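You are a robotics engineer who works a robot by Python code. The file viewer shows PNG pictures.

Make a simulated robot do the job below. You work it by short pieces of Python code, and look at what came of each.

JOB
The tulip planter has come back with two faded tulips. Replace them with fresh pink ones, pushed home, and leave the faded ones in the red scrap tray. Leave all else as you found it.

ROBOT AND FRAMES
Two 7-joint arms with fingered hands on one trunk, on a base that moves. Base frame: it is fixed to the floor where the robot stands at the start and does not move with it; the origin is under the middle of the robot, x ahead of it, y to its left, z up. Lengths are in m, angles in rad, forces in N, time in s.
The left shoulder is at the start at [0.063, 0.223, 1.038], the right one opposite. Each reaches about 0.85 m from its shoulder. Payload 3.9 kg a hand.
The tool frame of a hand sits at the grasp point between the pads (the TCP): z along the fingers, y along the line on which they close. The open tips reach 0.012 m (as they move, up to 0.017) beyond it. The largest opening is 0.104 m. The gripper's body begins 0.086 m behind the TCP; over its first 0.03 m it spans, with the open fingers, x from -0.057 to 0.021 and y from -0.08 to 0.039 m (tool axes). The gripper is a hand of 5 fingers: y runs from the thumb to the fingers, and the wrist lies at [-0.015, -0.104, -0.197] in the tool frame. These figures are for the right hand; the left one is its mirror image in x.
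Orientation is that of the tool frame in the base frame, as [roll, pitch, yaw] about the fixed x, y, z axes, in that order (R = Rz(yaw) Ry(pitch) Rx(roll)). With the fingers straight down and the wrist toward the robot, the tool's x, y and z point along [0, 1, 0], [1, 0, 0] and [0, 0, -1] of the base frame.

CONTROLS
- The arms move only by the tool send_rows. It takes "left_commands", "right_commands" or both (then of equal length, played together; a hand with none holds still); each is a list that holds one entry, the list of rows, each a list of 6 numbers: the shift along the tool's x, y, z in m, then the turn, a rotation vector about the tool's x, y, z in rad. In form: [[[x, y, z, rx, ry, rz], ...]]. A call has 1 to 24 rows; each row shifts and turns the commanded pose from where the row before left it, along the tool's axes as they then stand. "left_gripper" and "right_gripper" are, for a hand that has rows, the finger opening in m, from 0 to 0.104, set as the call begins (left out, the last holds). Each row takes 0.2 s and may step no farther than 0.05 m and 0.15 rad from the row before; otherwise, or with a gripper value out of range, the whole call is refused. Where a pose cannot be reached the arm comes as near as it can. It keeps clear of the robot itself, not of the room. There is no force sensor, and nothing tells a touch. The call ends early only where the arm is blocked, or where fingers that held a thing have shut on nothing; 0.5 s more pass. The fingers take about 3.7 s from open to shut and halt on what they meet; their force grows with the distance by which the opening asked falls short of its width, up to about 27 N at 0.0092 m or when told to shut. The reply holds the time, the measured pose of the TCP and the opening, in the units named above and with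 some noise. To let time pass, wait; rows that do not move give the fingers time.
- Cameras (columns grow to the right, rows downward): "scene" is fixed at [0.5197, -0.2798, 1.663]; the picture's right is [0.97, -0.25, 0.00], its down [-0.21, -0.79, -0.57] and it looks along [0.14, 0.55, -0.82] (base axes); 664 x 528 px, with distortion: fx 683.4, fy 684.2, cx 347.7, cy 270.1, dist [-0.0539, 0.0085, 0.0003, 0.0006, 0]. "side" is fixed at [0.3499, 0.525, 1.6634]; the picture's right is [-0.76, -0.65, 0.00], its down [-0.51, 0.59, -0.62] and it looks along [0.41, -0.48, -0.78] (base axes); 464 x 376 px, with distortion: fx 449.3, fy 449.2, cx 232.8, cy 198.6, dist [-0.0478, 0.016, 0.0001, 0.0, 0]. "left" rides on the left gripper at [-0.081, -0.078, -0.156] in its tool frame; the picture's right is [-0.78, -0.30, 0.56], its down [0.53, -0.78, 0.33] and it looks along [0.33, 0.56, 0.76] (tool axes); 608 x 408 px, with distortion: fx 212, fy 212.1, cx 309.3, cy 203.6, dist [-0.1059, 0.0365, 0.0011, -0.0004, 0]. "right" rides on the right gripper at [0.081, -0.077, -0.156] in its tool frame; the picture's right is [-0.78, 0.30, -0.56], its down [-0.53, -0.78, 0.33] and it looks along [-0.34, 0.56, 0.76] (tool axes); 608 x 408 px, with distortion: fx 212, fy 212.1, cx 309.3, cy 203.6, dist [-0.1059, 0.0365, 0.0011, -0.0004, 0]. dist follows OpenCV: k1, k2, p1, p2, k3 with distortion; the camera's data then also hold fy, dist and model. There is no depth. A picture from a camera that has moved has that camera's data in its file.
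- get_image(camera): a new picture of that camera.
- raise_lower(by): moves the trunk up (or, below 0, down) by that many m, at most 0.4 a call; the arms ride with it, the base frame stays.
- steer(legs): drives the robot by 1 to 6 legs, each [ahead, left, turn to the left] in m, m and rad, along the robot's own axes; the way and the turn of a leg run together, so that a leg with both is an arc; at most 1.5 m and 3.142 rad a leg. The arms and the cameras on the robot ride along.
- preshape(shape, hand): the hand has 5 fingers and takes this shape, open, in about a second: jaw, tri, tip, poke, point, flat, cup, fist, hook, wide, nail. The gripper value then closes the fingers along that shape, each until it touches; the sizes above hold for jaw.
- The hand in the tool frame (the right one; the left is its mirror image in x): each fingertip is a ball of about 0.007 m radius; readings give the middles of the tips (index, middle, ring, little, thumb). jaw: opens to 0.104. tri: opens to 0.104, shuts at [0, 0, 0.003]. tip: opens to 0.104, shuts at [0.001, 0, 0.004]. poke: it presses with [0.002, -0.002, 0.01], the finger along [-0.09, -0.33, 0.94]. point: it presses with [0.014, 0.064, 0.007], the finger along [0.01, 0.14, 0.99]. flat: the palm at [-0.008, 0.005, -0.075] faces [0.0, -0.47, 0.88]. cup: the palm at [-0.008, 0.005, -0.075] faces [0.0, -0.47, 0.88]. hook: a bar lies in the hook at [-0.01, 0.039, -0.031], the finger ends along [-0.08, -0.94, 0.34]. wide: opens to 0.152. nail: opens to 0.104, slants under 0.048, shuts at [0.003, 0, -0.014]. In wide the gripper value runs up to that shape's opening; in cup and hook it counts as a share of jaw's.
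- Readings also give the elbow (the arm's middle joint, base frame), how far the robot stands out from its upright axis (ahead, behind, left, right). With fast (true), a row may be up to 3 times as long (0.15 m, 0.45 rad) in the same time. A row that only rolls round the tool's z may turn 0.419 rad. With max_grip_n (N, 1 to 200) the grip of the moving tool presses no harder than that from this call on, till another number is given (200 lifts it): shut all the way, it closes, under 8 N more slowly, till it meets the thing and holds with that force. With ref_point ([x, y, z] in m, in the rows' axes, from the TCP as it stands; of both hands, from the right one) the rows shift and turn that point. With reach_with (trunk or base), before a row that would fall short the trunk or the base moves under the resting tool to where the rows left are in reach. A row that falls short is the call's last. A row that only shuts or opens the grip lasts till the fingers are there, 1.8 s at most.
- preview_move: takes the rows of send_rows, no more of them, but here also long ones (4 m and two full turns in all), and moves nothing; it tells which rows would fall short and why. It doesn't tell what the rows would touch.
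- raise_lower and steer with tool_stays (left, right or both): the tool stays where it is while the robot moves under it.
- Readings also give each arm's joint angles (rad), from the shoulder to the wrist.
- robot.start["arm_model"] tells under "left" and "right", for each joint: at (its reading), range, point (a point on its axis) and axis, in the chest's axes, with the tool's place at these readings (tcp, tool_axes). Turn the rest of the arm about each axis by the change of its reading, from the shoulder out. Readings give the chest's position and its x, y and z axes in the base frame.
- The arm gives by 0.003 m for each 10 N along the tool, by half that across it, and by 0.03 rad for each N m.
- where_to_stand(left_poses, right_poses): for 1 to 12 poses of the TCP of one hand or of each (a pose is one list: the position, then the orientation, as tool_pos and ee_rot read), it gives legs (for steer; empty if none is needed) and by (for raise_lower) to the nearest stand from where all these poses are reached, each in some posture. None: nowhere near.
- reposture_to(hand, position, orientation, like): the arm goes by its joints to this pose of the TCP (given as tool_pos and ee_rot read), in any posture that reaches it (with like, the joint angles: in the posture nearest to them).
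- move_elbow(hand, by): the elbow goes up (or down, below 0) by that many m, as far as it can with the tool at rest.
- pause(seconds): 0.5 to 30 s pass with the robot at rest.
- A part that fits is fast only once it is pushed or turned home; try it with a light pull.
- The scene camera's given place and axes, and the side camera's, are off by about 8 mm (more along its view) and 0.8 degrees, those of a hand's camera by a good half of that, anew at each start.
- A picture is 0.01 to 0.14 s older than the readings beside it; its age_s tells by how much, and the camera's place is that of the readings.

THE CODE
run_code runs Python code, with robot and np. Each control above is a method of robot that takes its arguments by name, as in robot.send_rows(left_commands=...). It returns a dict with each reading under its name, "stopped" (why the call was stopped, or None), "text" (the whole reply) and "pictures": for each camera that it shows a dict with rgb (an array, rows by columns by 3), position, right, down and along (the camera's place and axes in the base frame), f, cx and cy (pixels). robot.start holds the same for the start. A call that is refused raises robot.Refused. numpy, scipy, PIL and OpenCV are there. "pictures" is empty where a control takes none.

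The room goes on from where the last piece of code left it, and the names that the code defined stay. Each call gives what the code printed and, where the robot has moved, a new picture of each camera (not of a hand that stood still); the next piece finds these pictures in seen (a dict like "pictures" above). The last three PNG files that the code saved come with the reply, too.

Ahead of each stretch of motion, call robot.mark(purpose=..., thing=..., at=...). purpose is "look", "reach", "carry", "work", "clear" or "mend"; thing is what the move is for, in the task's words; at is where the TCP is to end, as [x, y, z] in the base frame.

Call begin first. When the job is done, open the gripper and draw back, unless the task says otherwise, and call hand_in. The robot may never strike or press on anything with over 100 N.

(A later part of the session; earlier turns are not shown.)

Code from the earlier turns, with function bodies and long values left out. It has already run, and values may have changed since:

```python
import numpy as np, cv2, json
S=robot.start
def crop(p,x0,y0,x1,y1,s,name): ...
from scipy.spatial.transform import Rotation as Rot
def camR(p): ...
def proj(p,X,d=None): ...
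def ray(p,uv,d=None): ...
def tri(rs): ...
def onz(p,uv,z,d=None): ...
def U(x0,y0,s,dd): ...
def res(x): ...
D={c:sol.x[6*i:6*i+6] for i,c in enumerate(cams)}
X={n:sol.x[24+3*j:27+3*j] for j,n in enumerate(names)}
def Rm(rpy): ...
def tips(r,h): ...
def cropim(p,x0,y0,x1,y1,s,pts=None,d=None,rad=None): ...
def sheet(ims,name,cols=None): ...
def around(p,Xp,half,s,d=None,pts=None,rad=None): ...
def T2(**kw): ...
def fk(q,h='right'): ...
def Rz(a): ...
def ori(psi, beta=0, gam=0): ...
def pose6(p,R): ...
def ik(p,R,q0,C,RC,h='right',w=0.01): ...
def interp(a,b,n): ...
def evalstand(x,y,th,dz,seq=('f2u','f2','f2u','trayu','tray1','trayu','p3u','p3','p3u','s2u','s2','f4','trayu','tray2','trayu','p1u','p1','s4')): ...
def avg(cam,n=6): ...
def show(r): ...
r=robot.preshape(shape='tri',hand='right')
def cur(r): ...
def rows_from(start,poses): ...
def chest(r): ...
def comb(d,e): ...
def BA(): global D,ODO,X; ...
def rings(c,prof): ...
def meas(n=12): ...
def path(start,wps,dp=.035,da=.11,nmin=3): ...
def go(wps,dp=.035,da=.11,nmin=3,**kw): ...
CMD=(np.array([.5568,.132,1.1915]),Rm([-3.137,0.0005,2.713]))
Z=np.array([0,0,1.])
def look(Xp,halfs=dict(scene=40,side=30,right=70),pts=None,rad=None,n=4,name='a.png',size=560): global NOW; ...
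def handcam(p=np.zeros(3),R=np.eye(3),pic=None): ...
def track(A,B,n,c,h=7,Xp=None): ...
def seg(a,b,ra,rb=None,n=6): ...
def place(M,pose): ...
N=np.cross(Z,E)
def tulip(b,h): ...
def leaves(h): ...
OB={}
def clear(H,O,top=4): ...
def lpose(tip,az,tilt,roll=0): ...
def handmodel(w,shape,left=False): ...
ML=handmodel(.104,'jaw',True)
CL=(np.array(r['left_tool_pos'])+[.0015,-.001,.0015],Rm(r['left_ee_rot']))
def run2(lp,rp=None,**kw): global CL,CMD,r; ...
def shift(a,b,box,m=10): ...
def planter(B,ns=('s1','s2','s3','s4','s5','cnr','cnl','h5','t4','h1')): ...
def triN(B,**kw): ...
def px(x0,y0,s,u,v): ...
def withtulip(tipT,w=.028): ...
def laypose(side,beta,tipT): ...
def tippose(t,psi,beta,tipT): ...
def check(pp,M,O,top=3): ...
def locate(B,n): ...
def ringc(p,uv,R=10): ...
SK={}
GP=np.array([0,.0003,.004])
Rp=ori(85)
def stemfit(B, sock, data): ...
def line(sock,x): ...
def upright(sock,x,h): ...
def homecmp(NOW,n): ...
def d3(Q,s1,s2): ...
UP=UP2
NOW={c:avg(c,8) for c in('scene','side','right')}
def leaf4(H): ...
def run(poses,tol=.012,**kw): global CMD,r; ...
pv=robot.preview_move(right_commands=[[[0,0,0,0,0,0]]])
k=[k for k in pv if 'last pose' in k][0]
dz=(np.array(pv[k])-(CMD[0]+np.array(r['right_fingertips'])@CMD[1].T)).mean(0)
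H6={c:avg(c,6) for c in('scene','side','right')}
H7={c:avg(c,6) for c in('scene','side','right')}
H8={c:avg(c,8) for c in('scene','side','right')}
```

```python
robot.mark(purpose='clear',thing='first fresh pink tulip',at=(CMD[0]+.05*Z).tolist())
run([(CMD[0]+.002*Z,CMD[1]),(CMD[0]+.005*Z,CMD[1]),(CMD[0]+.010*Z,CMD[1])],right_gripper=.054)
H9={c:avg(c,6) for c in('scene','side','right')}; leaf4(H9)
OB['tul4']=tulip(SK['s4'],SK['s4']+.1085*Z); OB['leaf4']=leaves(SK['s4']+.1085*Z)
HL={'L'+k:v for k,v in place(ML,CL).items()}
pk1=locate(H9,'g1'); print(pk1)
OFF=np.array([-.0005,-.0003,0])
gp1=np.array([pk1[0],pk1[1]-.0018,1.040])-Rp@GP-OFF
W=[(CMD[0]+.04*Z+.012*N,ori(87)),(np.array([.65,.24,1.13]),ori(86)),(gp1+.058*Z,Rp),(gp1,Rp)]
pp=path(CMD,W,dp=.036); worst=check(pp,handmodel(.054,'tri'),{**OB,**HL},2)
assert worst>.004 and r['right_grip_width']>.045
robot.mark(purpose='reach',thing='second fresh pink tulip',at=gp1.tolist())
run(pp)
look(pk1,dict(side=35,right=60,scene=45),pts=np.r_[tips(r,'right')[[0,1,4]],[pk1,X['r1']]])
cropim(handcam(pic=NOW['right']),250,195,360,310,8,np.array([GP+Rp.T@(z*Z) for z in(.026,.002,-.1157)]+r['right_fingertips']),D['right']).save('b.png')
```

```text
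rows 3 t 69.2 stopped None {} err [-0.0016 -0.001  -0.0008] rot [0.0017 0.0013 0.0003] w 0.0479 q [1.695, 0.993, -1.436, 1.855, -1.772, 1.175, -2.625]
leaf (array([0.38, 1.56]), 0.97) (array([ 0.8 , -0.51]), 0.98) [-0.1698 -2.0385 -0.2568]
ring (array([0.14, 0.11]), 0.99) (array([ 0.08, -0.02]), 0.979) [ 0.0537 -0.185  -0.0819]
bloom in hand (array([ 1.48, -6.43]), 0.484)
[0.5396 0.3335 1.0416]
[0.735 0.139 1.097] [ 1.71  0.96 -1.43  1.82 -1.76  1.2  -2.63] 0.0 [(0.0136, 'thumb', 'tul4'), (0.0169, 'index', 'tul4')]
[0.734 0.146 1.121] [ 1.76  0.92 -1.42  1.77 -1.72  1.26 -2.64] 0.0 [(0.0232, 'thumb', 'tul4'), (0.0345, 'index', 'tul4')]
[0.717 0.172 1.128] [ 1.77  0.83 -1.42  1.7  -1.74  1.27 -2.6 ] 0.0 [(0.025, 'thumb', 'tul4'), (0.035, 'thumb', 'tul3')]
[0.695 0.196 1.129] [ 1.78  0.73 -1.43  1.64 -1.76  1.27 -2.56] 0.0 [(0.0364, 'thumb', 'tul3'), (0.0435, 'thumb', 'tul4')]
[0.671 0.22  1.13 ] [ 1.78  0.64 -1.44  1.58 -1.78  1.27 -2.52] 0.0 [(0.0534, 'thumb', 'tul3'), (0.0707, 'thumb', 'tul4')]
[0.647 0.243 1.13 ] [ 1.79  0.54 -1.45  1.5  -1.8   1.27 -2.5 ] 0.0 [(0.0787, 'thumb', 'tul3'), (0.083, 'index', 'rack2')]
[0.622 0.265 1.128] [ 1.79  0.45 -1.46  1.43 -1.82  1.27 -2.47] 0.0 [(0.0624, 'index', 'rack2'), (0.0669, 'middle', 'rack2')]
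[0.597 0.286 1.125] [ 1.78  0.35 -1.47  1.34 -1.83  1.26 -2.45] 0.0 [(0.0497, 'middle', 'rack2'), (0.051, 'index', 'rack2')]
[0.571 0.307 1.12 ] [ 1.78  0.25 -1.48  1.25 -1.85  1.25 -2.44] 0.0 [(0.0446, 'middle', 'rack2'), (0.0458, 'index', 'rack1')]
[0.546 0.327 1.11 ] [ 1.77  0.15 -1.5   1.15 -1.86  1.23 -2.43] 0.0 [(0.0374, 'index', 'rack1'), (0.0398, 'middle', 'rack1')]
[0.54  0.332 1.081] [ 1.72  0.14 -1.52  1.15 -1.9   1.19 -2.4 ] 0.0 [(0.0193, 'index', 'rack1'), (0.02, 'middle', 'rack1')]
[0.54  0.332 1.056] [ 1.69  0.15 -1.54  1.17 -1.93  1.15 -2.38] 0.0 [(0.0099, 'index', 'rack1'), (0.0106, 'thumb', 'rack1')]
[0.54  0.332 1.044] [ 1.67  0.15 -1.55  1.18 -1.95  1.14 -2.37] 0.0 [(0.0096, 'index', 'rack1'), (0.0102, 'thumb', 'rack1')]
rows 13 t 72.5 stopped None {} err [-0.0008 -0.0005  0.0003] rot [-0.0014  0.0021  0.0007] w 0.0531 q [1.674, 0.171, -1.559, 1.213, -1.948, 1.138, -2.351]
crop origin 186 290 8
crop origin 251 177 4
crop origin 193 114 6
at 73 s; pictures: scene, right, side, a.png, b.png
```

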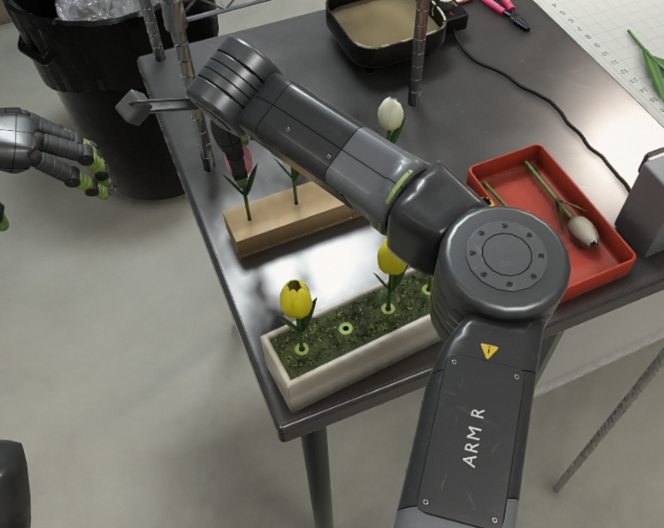

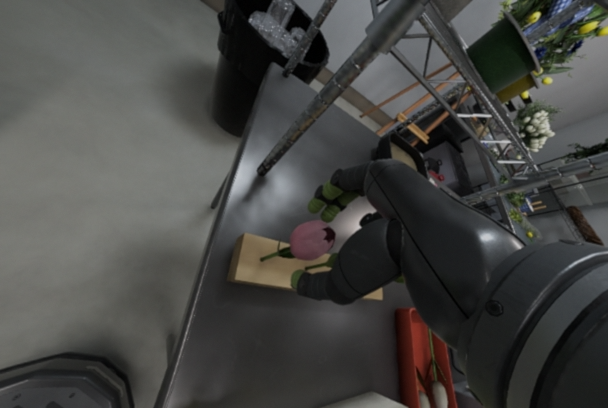

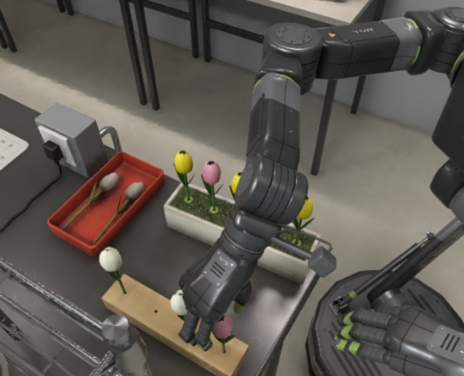

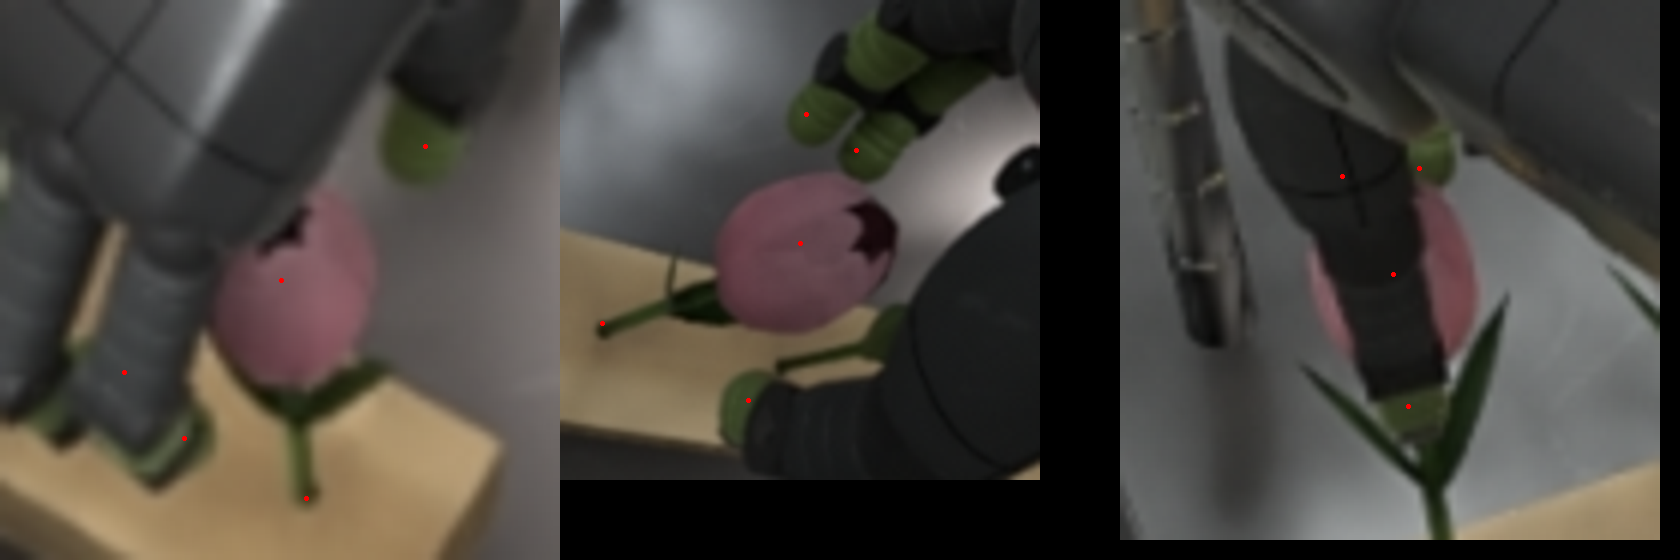

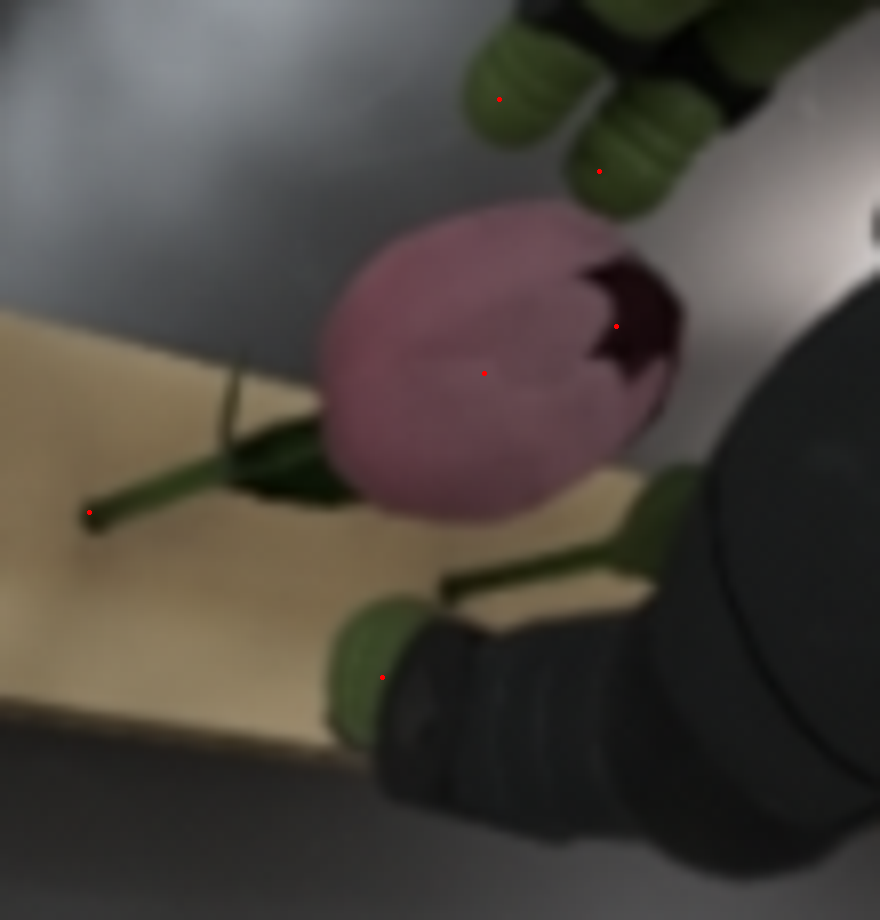

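```python
run([(CMD[0]+[.0003,.0003,0],Rp)],right_gripper=0.0,max_grip_n=20); print(r['right_fingertips'])
assert .018<r['right_grip_width']<.031
OB.pop('rack1')
tipT=np.array([0,-.0025,.1505]); Rs=Rot.from_rotvec([.017,0,0]).as_matrix()@ori(88)
hov=SK['s2']+.016*Z-Rs@tipT-np.array([-.0005,-.0007,0])
robot.mark(purpose='carry',thing='second fresh pink tulip to the planter',at=hov.tolist())
W=[(CMD[0]+.05*Z,Rp),(np.array([.567,.265,1.132]),ori(86)),(hov+.055*N+.014*Z,Rs),(hov,Rs)]
p0=(CMD[0]+.004*Z,Rp); pp=[p0]+path(p0,W,dp=.032); worst=check(pp,withtulip(tipT),{**OB,**HL},2)
assert worst>.003
run(pp)
NOW={c:avg(c,10) for c in('scene','side','right','left')}; G0=NOW
sheet([around(NOW[c],SK['s2']+.02*Z,h,12,D[c]) for c,h in dict(scene=28,side=28,right=28,left=28).items()],'b.png',2)
planter(NOW,('s1','s3','s5','h1','g2','g4','r2'))
```

```text
rows 1 t 75.1 stopped None {} err [-0.0011 -0.0005  0.0003] rot [-0.0034  0.0023  0.0007] w 0.0237 q [1.672, 0.171, -1.557, 1.21, -1.948, 1.138, -2.353]
[[0.0081, 0.0201, 0.0044], [-0.0107, 0.0168, 0.0028], [-0.025, -0.0064, -0.0642], [-0.0373, -0.0063, -0.0699], [0.0002, -0.0196, 0.003]]
[0.54  0.332 1.048] [ 1.67  0.16 -1.55  1.19 -1.94  1.14 -2.37] 0.0 [(0.0065, 'leaves', 'rack2'), (0.0065, 'stem', 'table')]
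[0.54  0.332 1.058] [ 1.69  0.16 -1.55  1.18 -1.93  1.15 -2.38] 0.0 [(0.0107, 'leaves', 'rack2'), (0.0167, 'stem', 'table')]
[0.54  0.332 1.08 ] [ 1.72  0.15 -1.53  1.16 -1.9   1.18 -2.4 ] 0.0 [(0.0209, 'leaves', 'rack2'), (0.0251, 'stem', 'block')]
[0.543 0.325 1.107] [ 1.76  0.17 -1.5   1.18 -1.87  1.22 -2.41] 0.0 [(0.0314, 'stem', 'block'), (0.0325, 'stem', 'rack2')]
[0.552 0.302 1.121] [ 1.79  0.24 -1.49  1.3  -1.85  1.26 -2.39] 0.0 [(0.0379, 'stem', 'block'), (0.0396, 'stem', 'rack2')]
[0.563 0.276 1.13 ] [ 1.8   0.33 -1.48  1.42 -1.84  1.29 -2.36] 0.0 [(0.0543, 'stem', 'block'), (0.0585, 'stem', 'rack2')]
[0.574 0.249 1.134] [ 1.81  0.41 -1.47  1.54 -1.83  1.3  -2.33] 0.0 [(0.0748, 'stem', 'block'), (0.0807, 'leaves', 'rack2')]
[0.586 0.223 1.137] [ 1.82  0.5  -1.46  1.65 -1.82  1.31 -2.32] 0.0 [(0.0796, 'stem', 'rimL'), (0.0949, 'thumb', 'tul1')]
[0.598 0.196 1.138] [ 1.82  0.59 -1.45  1.76 -1.81  1.32 -2.31] 0.0 [(0.0552, 'stem', 'rimL'), (0.0758, 'leaves', 'tul3')]
[0.608 0.169 1.139] [ 1.83  0.68 -1.43  1.86 -1.8   1.33 -2.3 ] 0.0 [(0.0339, 'stem', 'rimL'), (0.052, 'leaves', 'tul3')]
[0.616 0.141 1.135] [ 1.83  0.76 -1.43  1.96 -1.79  1.34 -2.28] 0.0 [(0.0221, 'stem', 'rimL'), (0.0323, 'leaves', 'tul3')]
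[0.62  0.121 1.129] [ 1.82  0.82 -1.42  2.04 -1.79  1.34 -2.27] 0.0 [(0.0207, 'leaves', 'leaf1'), (0.0228, 'stem', 'leaf1')]
[0.622 0.112 1.125] [ 1.82  0.85 -1.42  2.08 -1.79  1.34 -2.26] 0.0 [(0.0175, 'leaves', 'leaf1'), (0.0205, 'leaves', 'tul1')]
rows 13 t 78.2 stopped None {} err [ 0.0004 -0.0014  0.0003] rot [-0.0014  0.0005 -0.0037] w 0.0232 q [1.817, 0.848, -1.414, 2.08, -1.787, 1.349, -2.255]
crop origin 317 291 12
crop origin 240 197 12
crop origin 224 234 12
crop origin 349 90 12
   s1 [-1.3 -2.4 -0.2] 0.02 0.988 0.962
   s3 [-1.5 -1.6 -0.1] 0.08 0.987 0.965
   h1 [-1.2 -2.5 -0.3] 0.07 0.858 0.989
   g2 [-0.2  0.1 -0.4] 0.19 0.983 0.998
   g4 [-0.8  1.2  4. ] 2.13 0.828 0.997
at 78 s; pictures: scene, right, side, b.png
```

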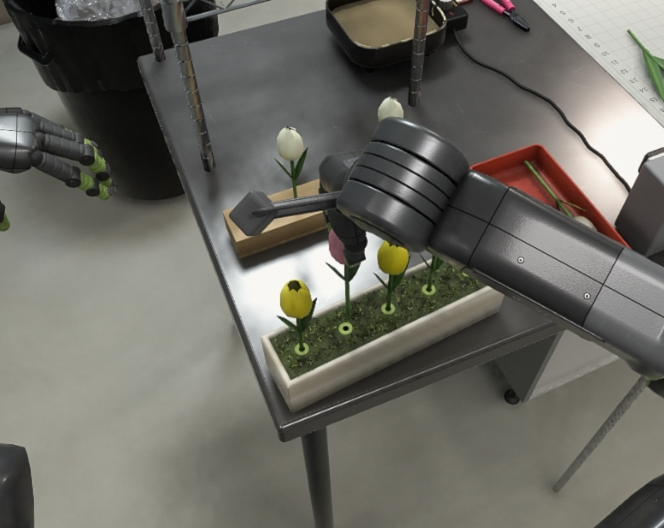

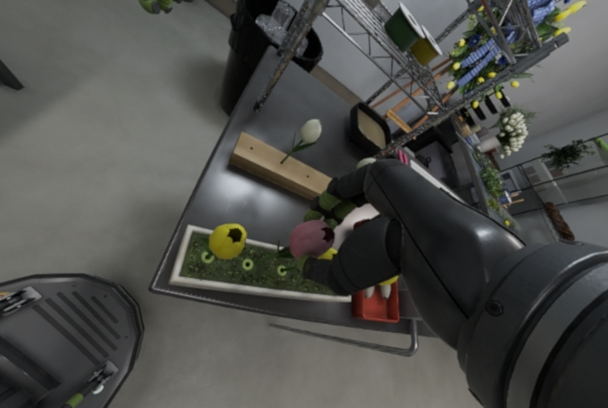

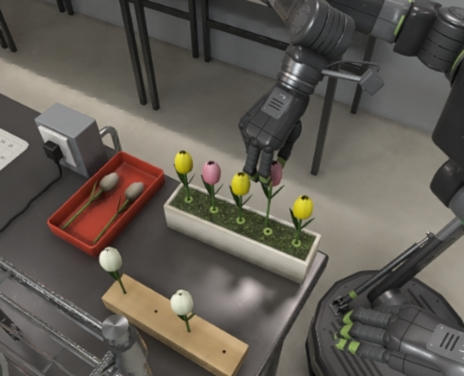

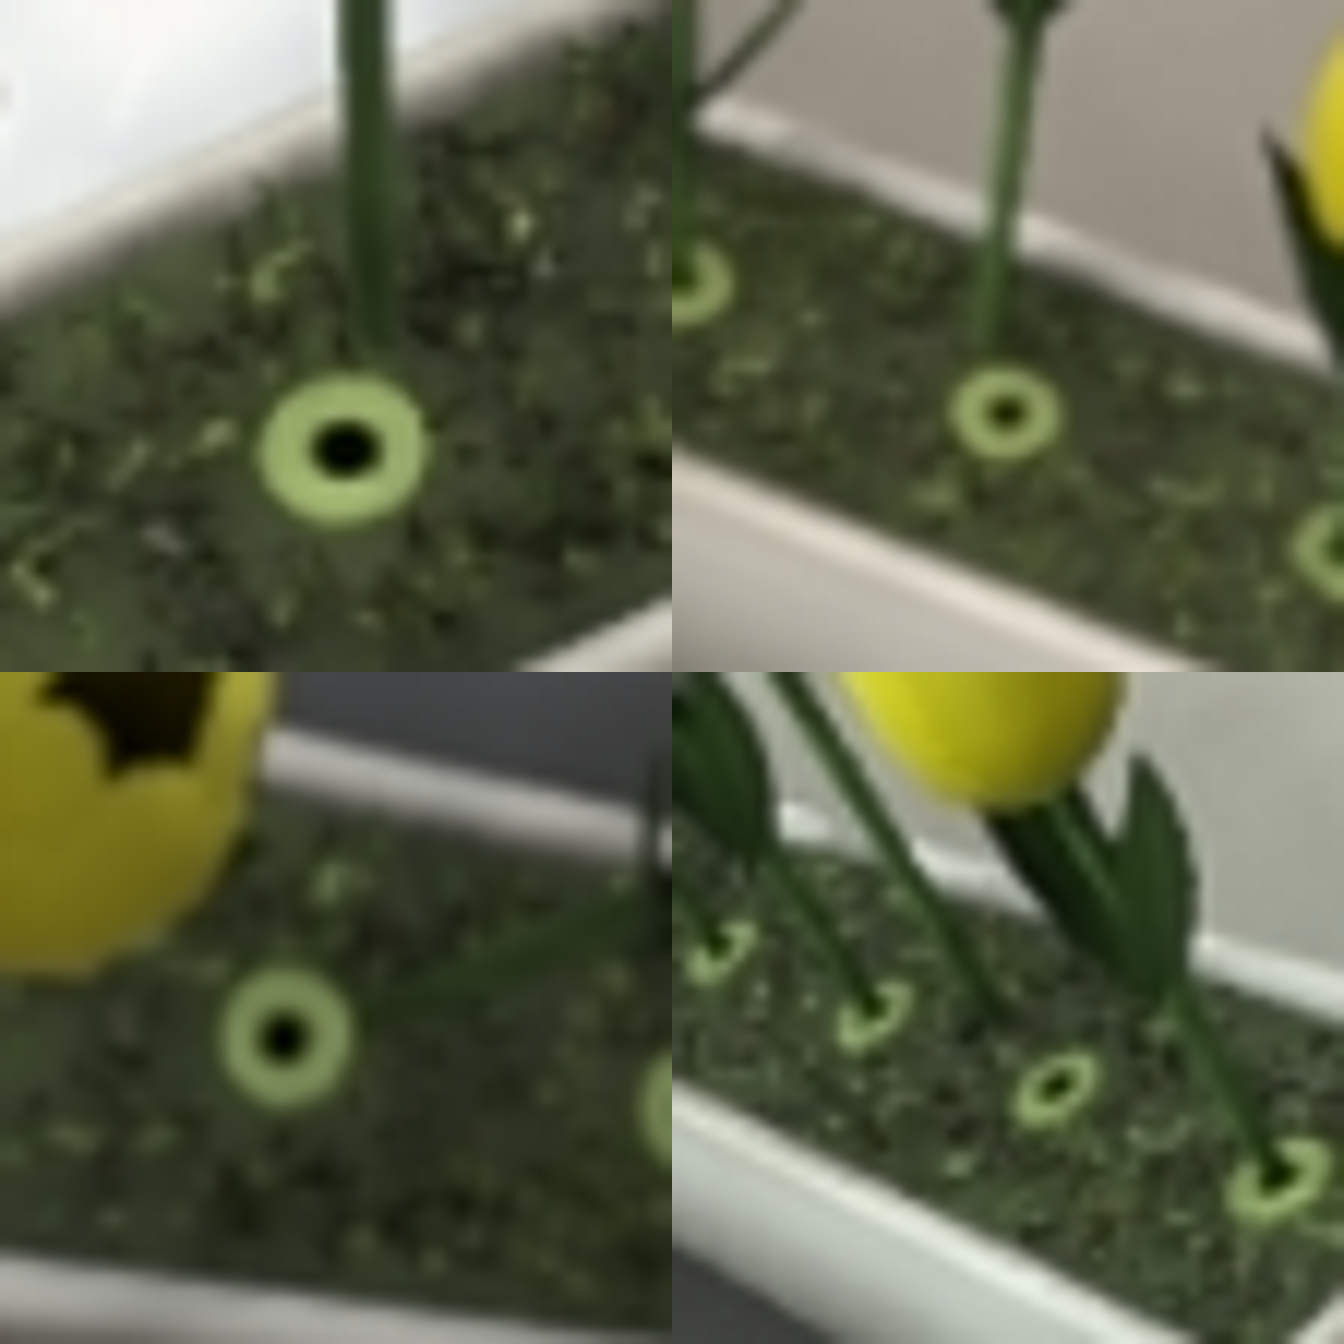

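```python
data={'scene':(px(317,291,12,344,449),[px(317,291,12,*q) for q in[(362,10),(366,110),(375,320)]]),
'side':(px(240,197,12,334,413),[px(240,197,12,*q) for q in[(349,65),(329,225),(317,335)]]),
'right':(px(224,234,12,286,366),[px(224,234,12,*q) for q in[(420,326),(570,259)]]),
'left':(px(349,90,12,383,414),[px(349,90,12,*q) for q in[(130,28),(205,143),(318,332)]])}
x=stemfit(NOW,SK['s2'],data)
L=line(SK['s2'],x)
sheet([cropim(NOW['scene'],320,215,380,340,8,L,D['scene']),cropim(NOW['side'],250,155,292,240,12,L,D['side']),cropim(NOW['left'],325,35,390,130,8,L,D['left'])],'a.png')
cropim(NOW['right'],235,210,345,280,10,L,D['right']).save('b.png')
```

```text
offset mm [4.0941 1.4466] lean [-0.0235  0.0038] res [ 0.11  0.05 -0.02 -0.02 -0.07  0.04  0.01 -0.24  0.05  0.24 -0.07]
at 78 s; pictures: a.png, b.png
```

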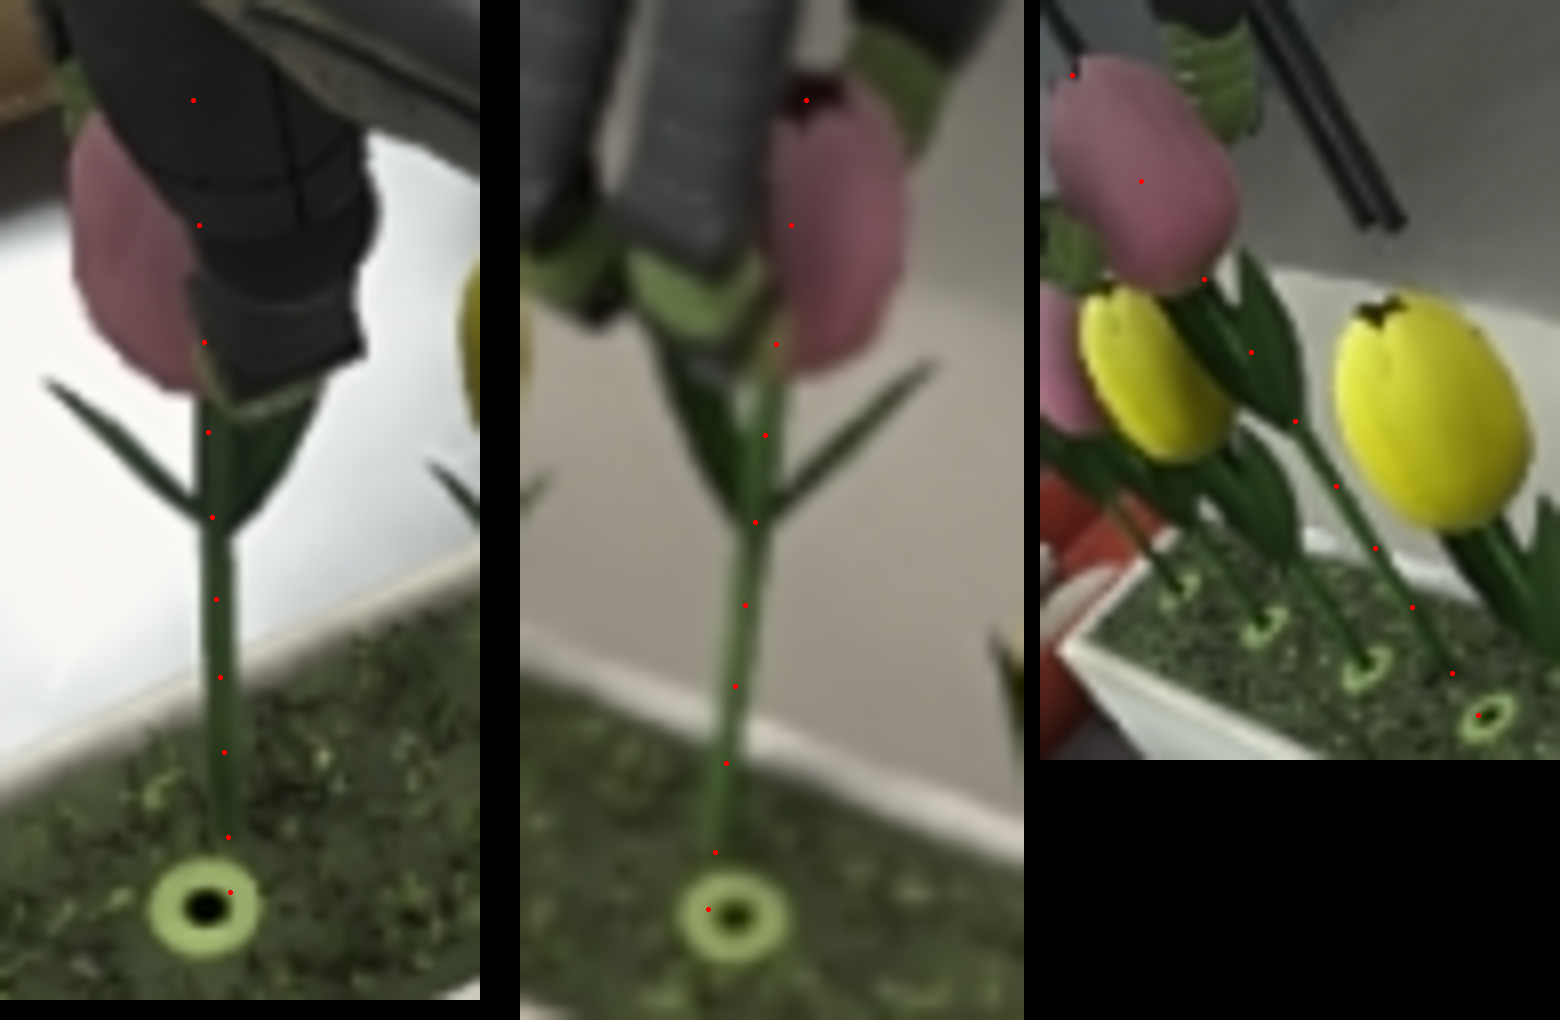

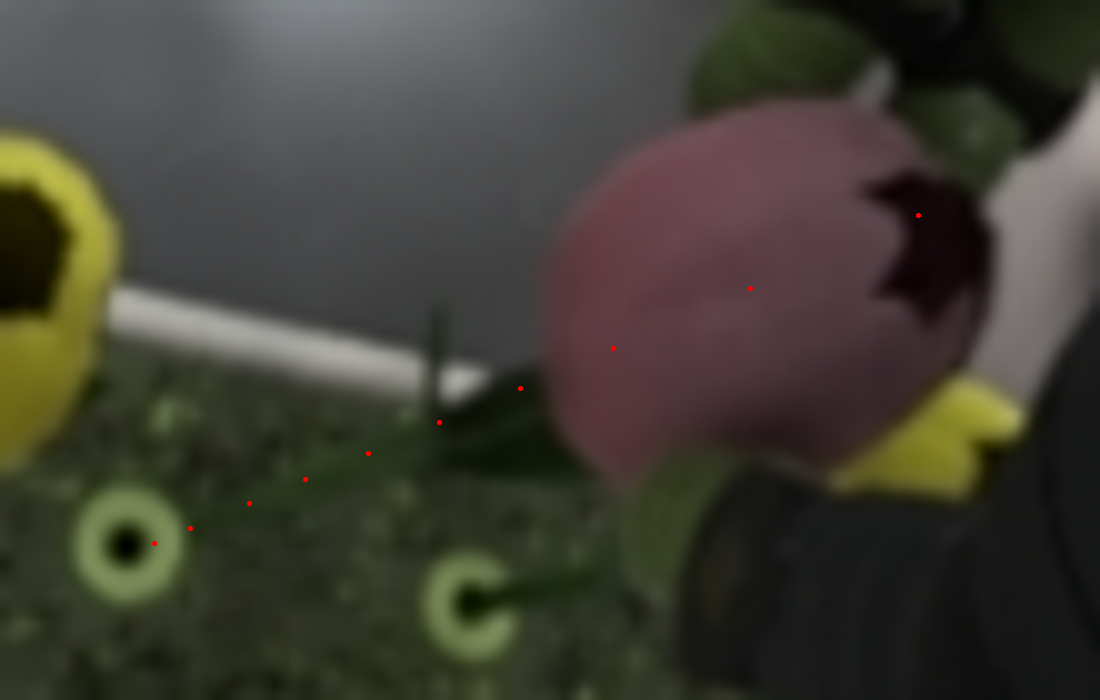

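```python
UP=upright(SK['s2'],x,.016); print(UP[0]-CMD[0])
robot.mark(purpose='work',thing='second fresh pink tulip, pushed home',at=(UP[0]-.055*Z).tolist())
run([(UP[0]-d*Z,UP[1]) for d in(.003,.008,.011)])
NOW={c:avg(c,10) for c in('scene','side','right','left')}; G1=NOW
sheet([around(NOW[c],SK['s2']+.02*Z,h,12,D[c]) for c,h in dict(scene=28,side=28,right=28,left=28).items()],'b.png',2)
```

```text
[-0.0002 -0.0021  0.    ]
rows 3 t 80.0 stopped None {} err [ 0.     -0.001  -0.0008] rot [ 0.0006 -0.0012 -0.0027] w 0.0225 q [1.817, 0.874, -1.445, 2.101, -1.791, 1.302, -2.239]
crop origin 317 291 12
crop origin 240 197 12
crop origin 231 233 12
crop origin 349 90 12
at 80 s; pictures: scene, right, side, b.png
```

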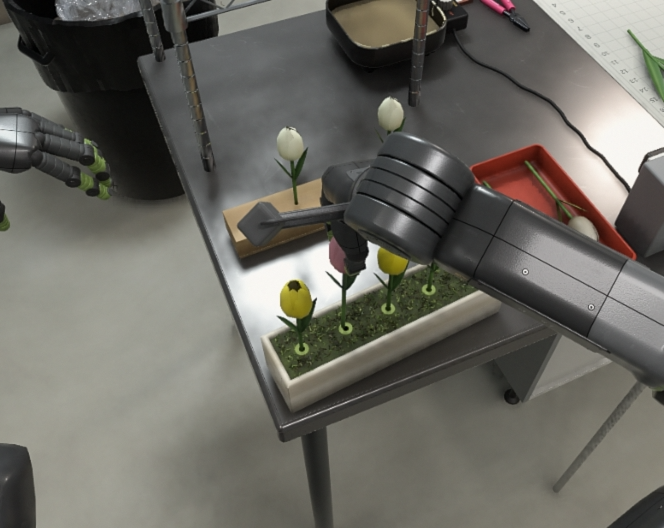

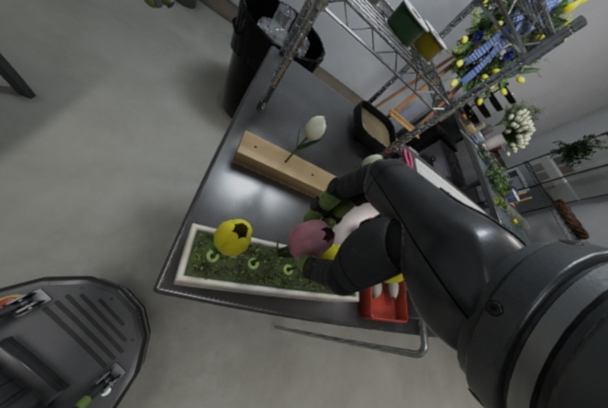

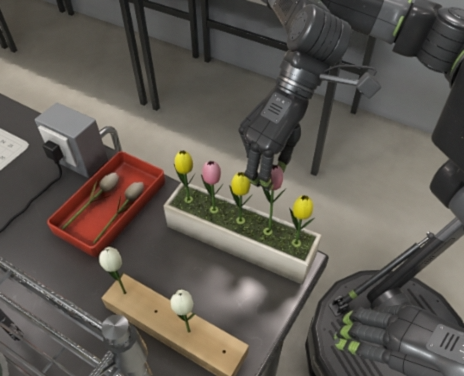

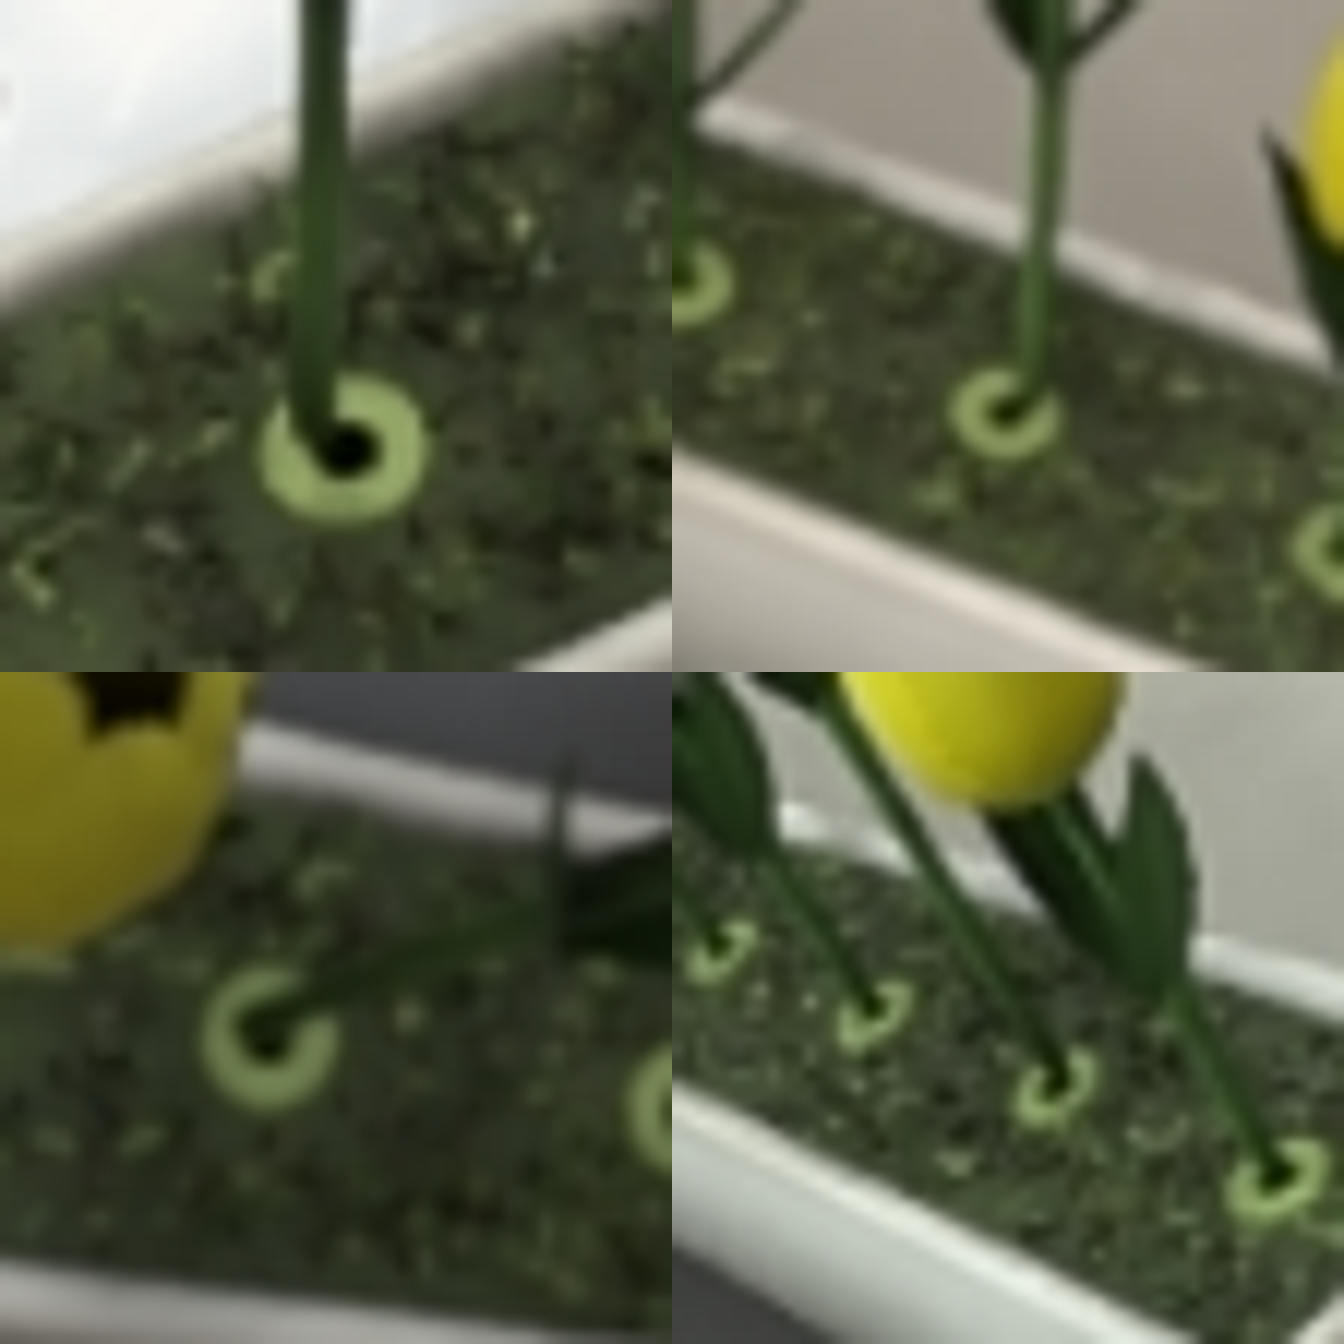

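```python
import time
for i in range(4):
    a=avg('scene',3); print(shift(G1['scene'],a,(328,268,358,298),4)); time.sleep(.5)
NOW={c:avg(c,10) for c in('scene','side','right','left')}; G2=NOW
print(shift(G0['right'],G2['right'],(316,224,336,244),3),r['right_fingertips'])
sheet([around(NOW[c],SK['s2']+.02*Z,h,12,D[c]) for c,h in dict(scene=28,side=28,right=28,left=28).items()],'b.png',2)
sheet([cropim(H['right'],240,200,345,290,7) for H in(G0,G2)],'c.png',2)
```

```text
(array([0., 0.]), 1.0)
(array([-0., -0.]), 1.0)
(array([-0.,  0.]), 1.0)
(array([-0., -0.]), 1.0)
(array([-0.15, -0.13]), 0.962) [[0.0083, 0.0192, 0.0038], [-0.0079, 0.0171, 0.0041], [-0.0247, -0.0046, -0.0657], [-0.0373, -0.0055, -0.0715], [-0.0006, -0.0201, 0.0035]]
crop origin 317 291 12
crop origin 240 197 12
crop origin 231 233 12
crop origin 349 90 12
at 80 s; pictures: b.png, c.png
```

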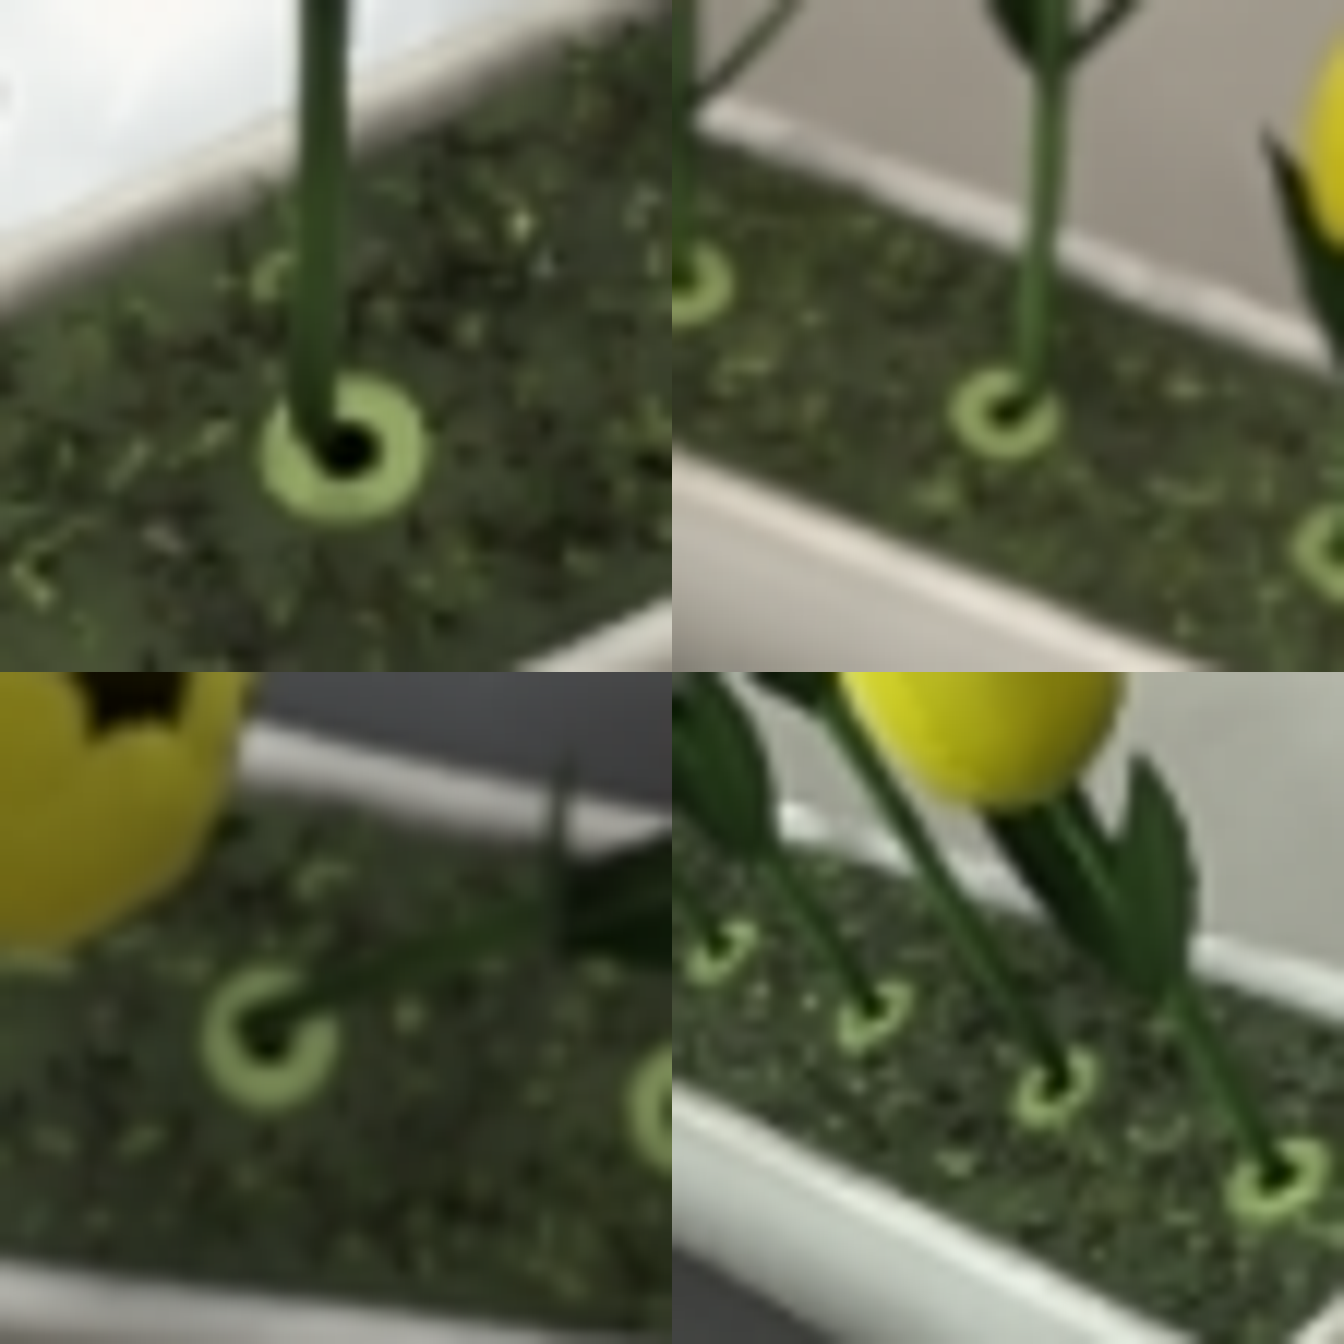

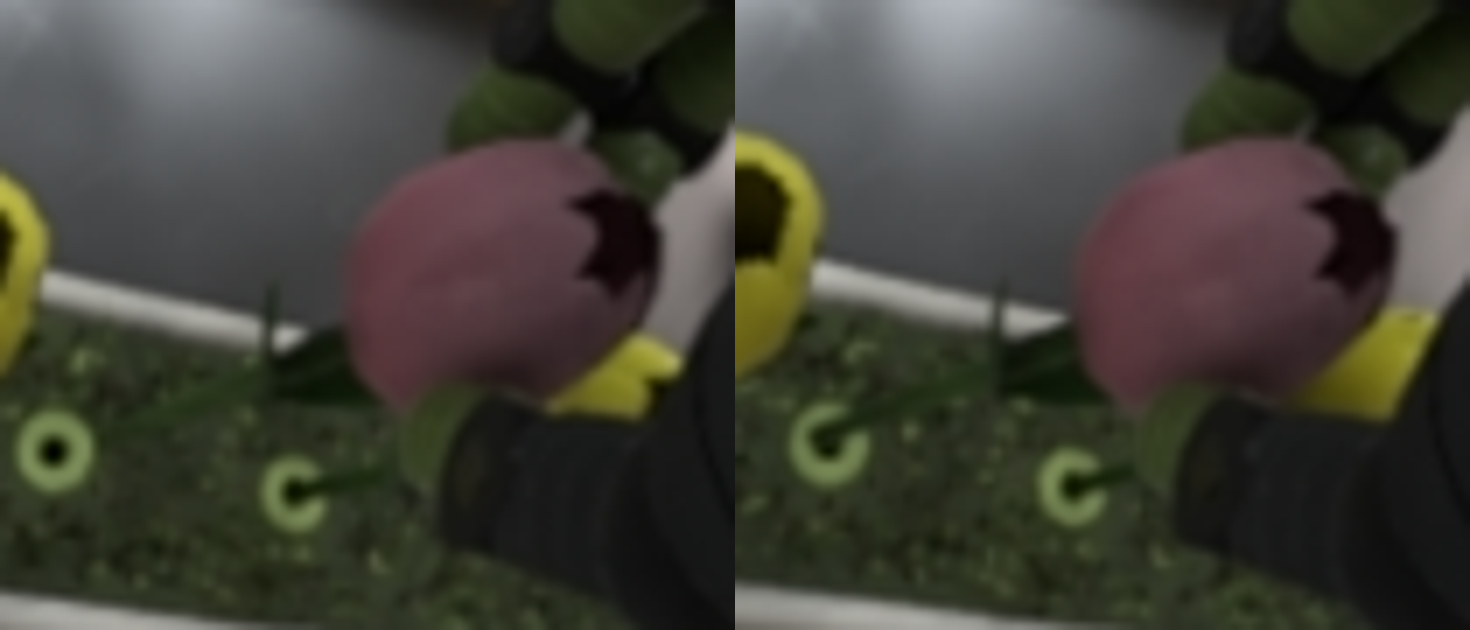

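```python
data={'scene':(px(317,291,12,344,449),[px(317,291,12,*q) for q in[(324,10),(324,125),(317,300),(313,395)]]),
'side':(px(240,197,12,334,413),[px(240,197,12,*q) for q in[(378,110),(368,245),(361,375)]]),
'right':(px(231,233,12,270,366),[px(231,233,12,*q) for q in[(312,332),(500,260)]]),
'left':(px(349,90,12,383,414),[px(349,90,12,*q) for q in[(198,95),(275,218),(375,378)]])}
x=stemfit(NOW,SK['s2'],data)
UP=upright(SK['s2'],x,.005); print(UP[0]-CMD[0]); UP=(UP[0]+.011*Z,UP[1])
run([(UP[0]-d*Z,UP[1]) for d in(.011,.012,.013)])
time.sleep(1.0)
NOW={c:avg(c,10) for c in('scene','side','right','left')}; G3=NOW
sheet([around(NOW[c],SK['s2']+.02*Z,h,12,D[c]) for c,h in dict(scene=28,side=28,right=28,left=28).items()],'b.png',2)
```

```text
offset mm [-3.7365 -1.3028] lean [0.0248 0.0039] res [-0.09  0.21  0.09  0.01  0.05 -0.07  0.03 -0.23 -0.08  0.06  0.05  0.11]
[-0.0001  0.0007  0.0001]
rows 3 t 80.9 stopped None {} err [-0.0004 -0.0011 -0.0006] rot [-0.      0.0024 -0.0048] w 0.0225 q [1.819, 0.864, -1.454, 2.11, -1.817, 1.311, -2.229]
crop origin 317 291 12
crop origin 240 197 12
crop origin 230 232 12
crop origin 349 90 12
at 81 s; pictures: scene, side, b.png
```

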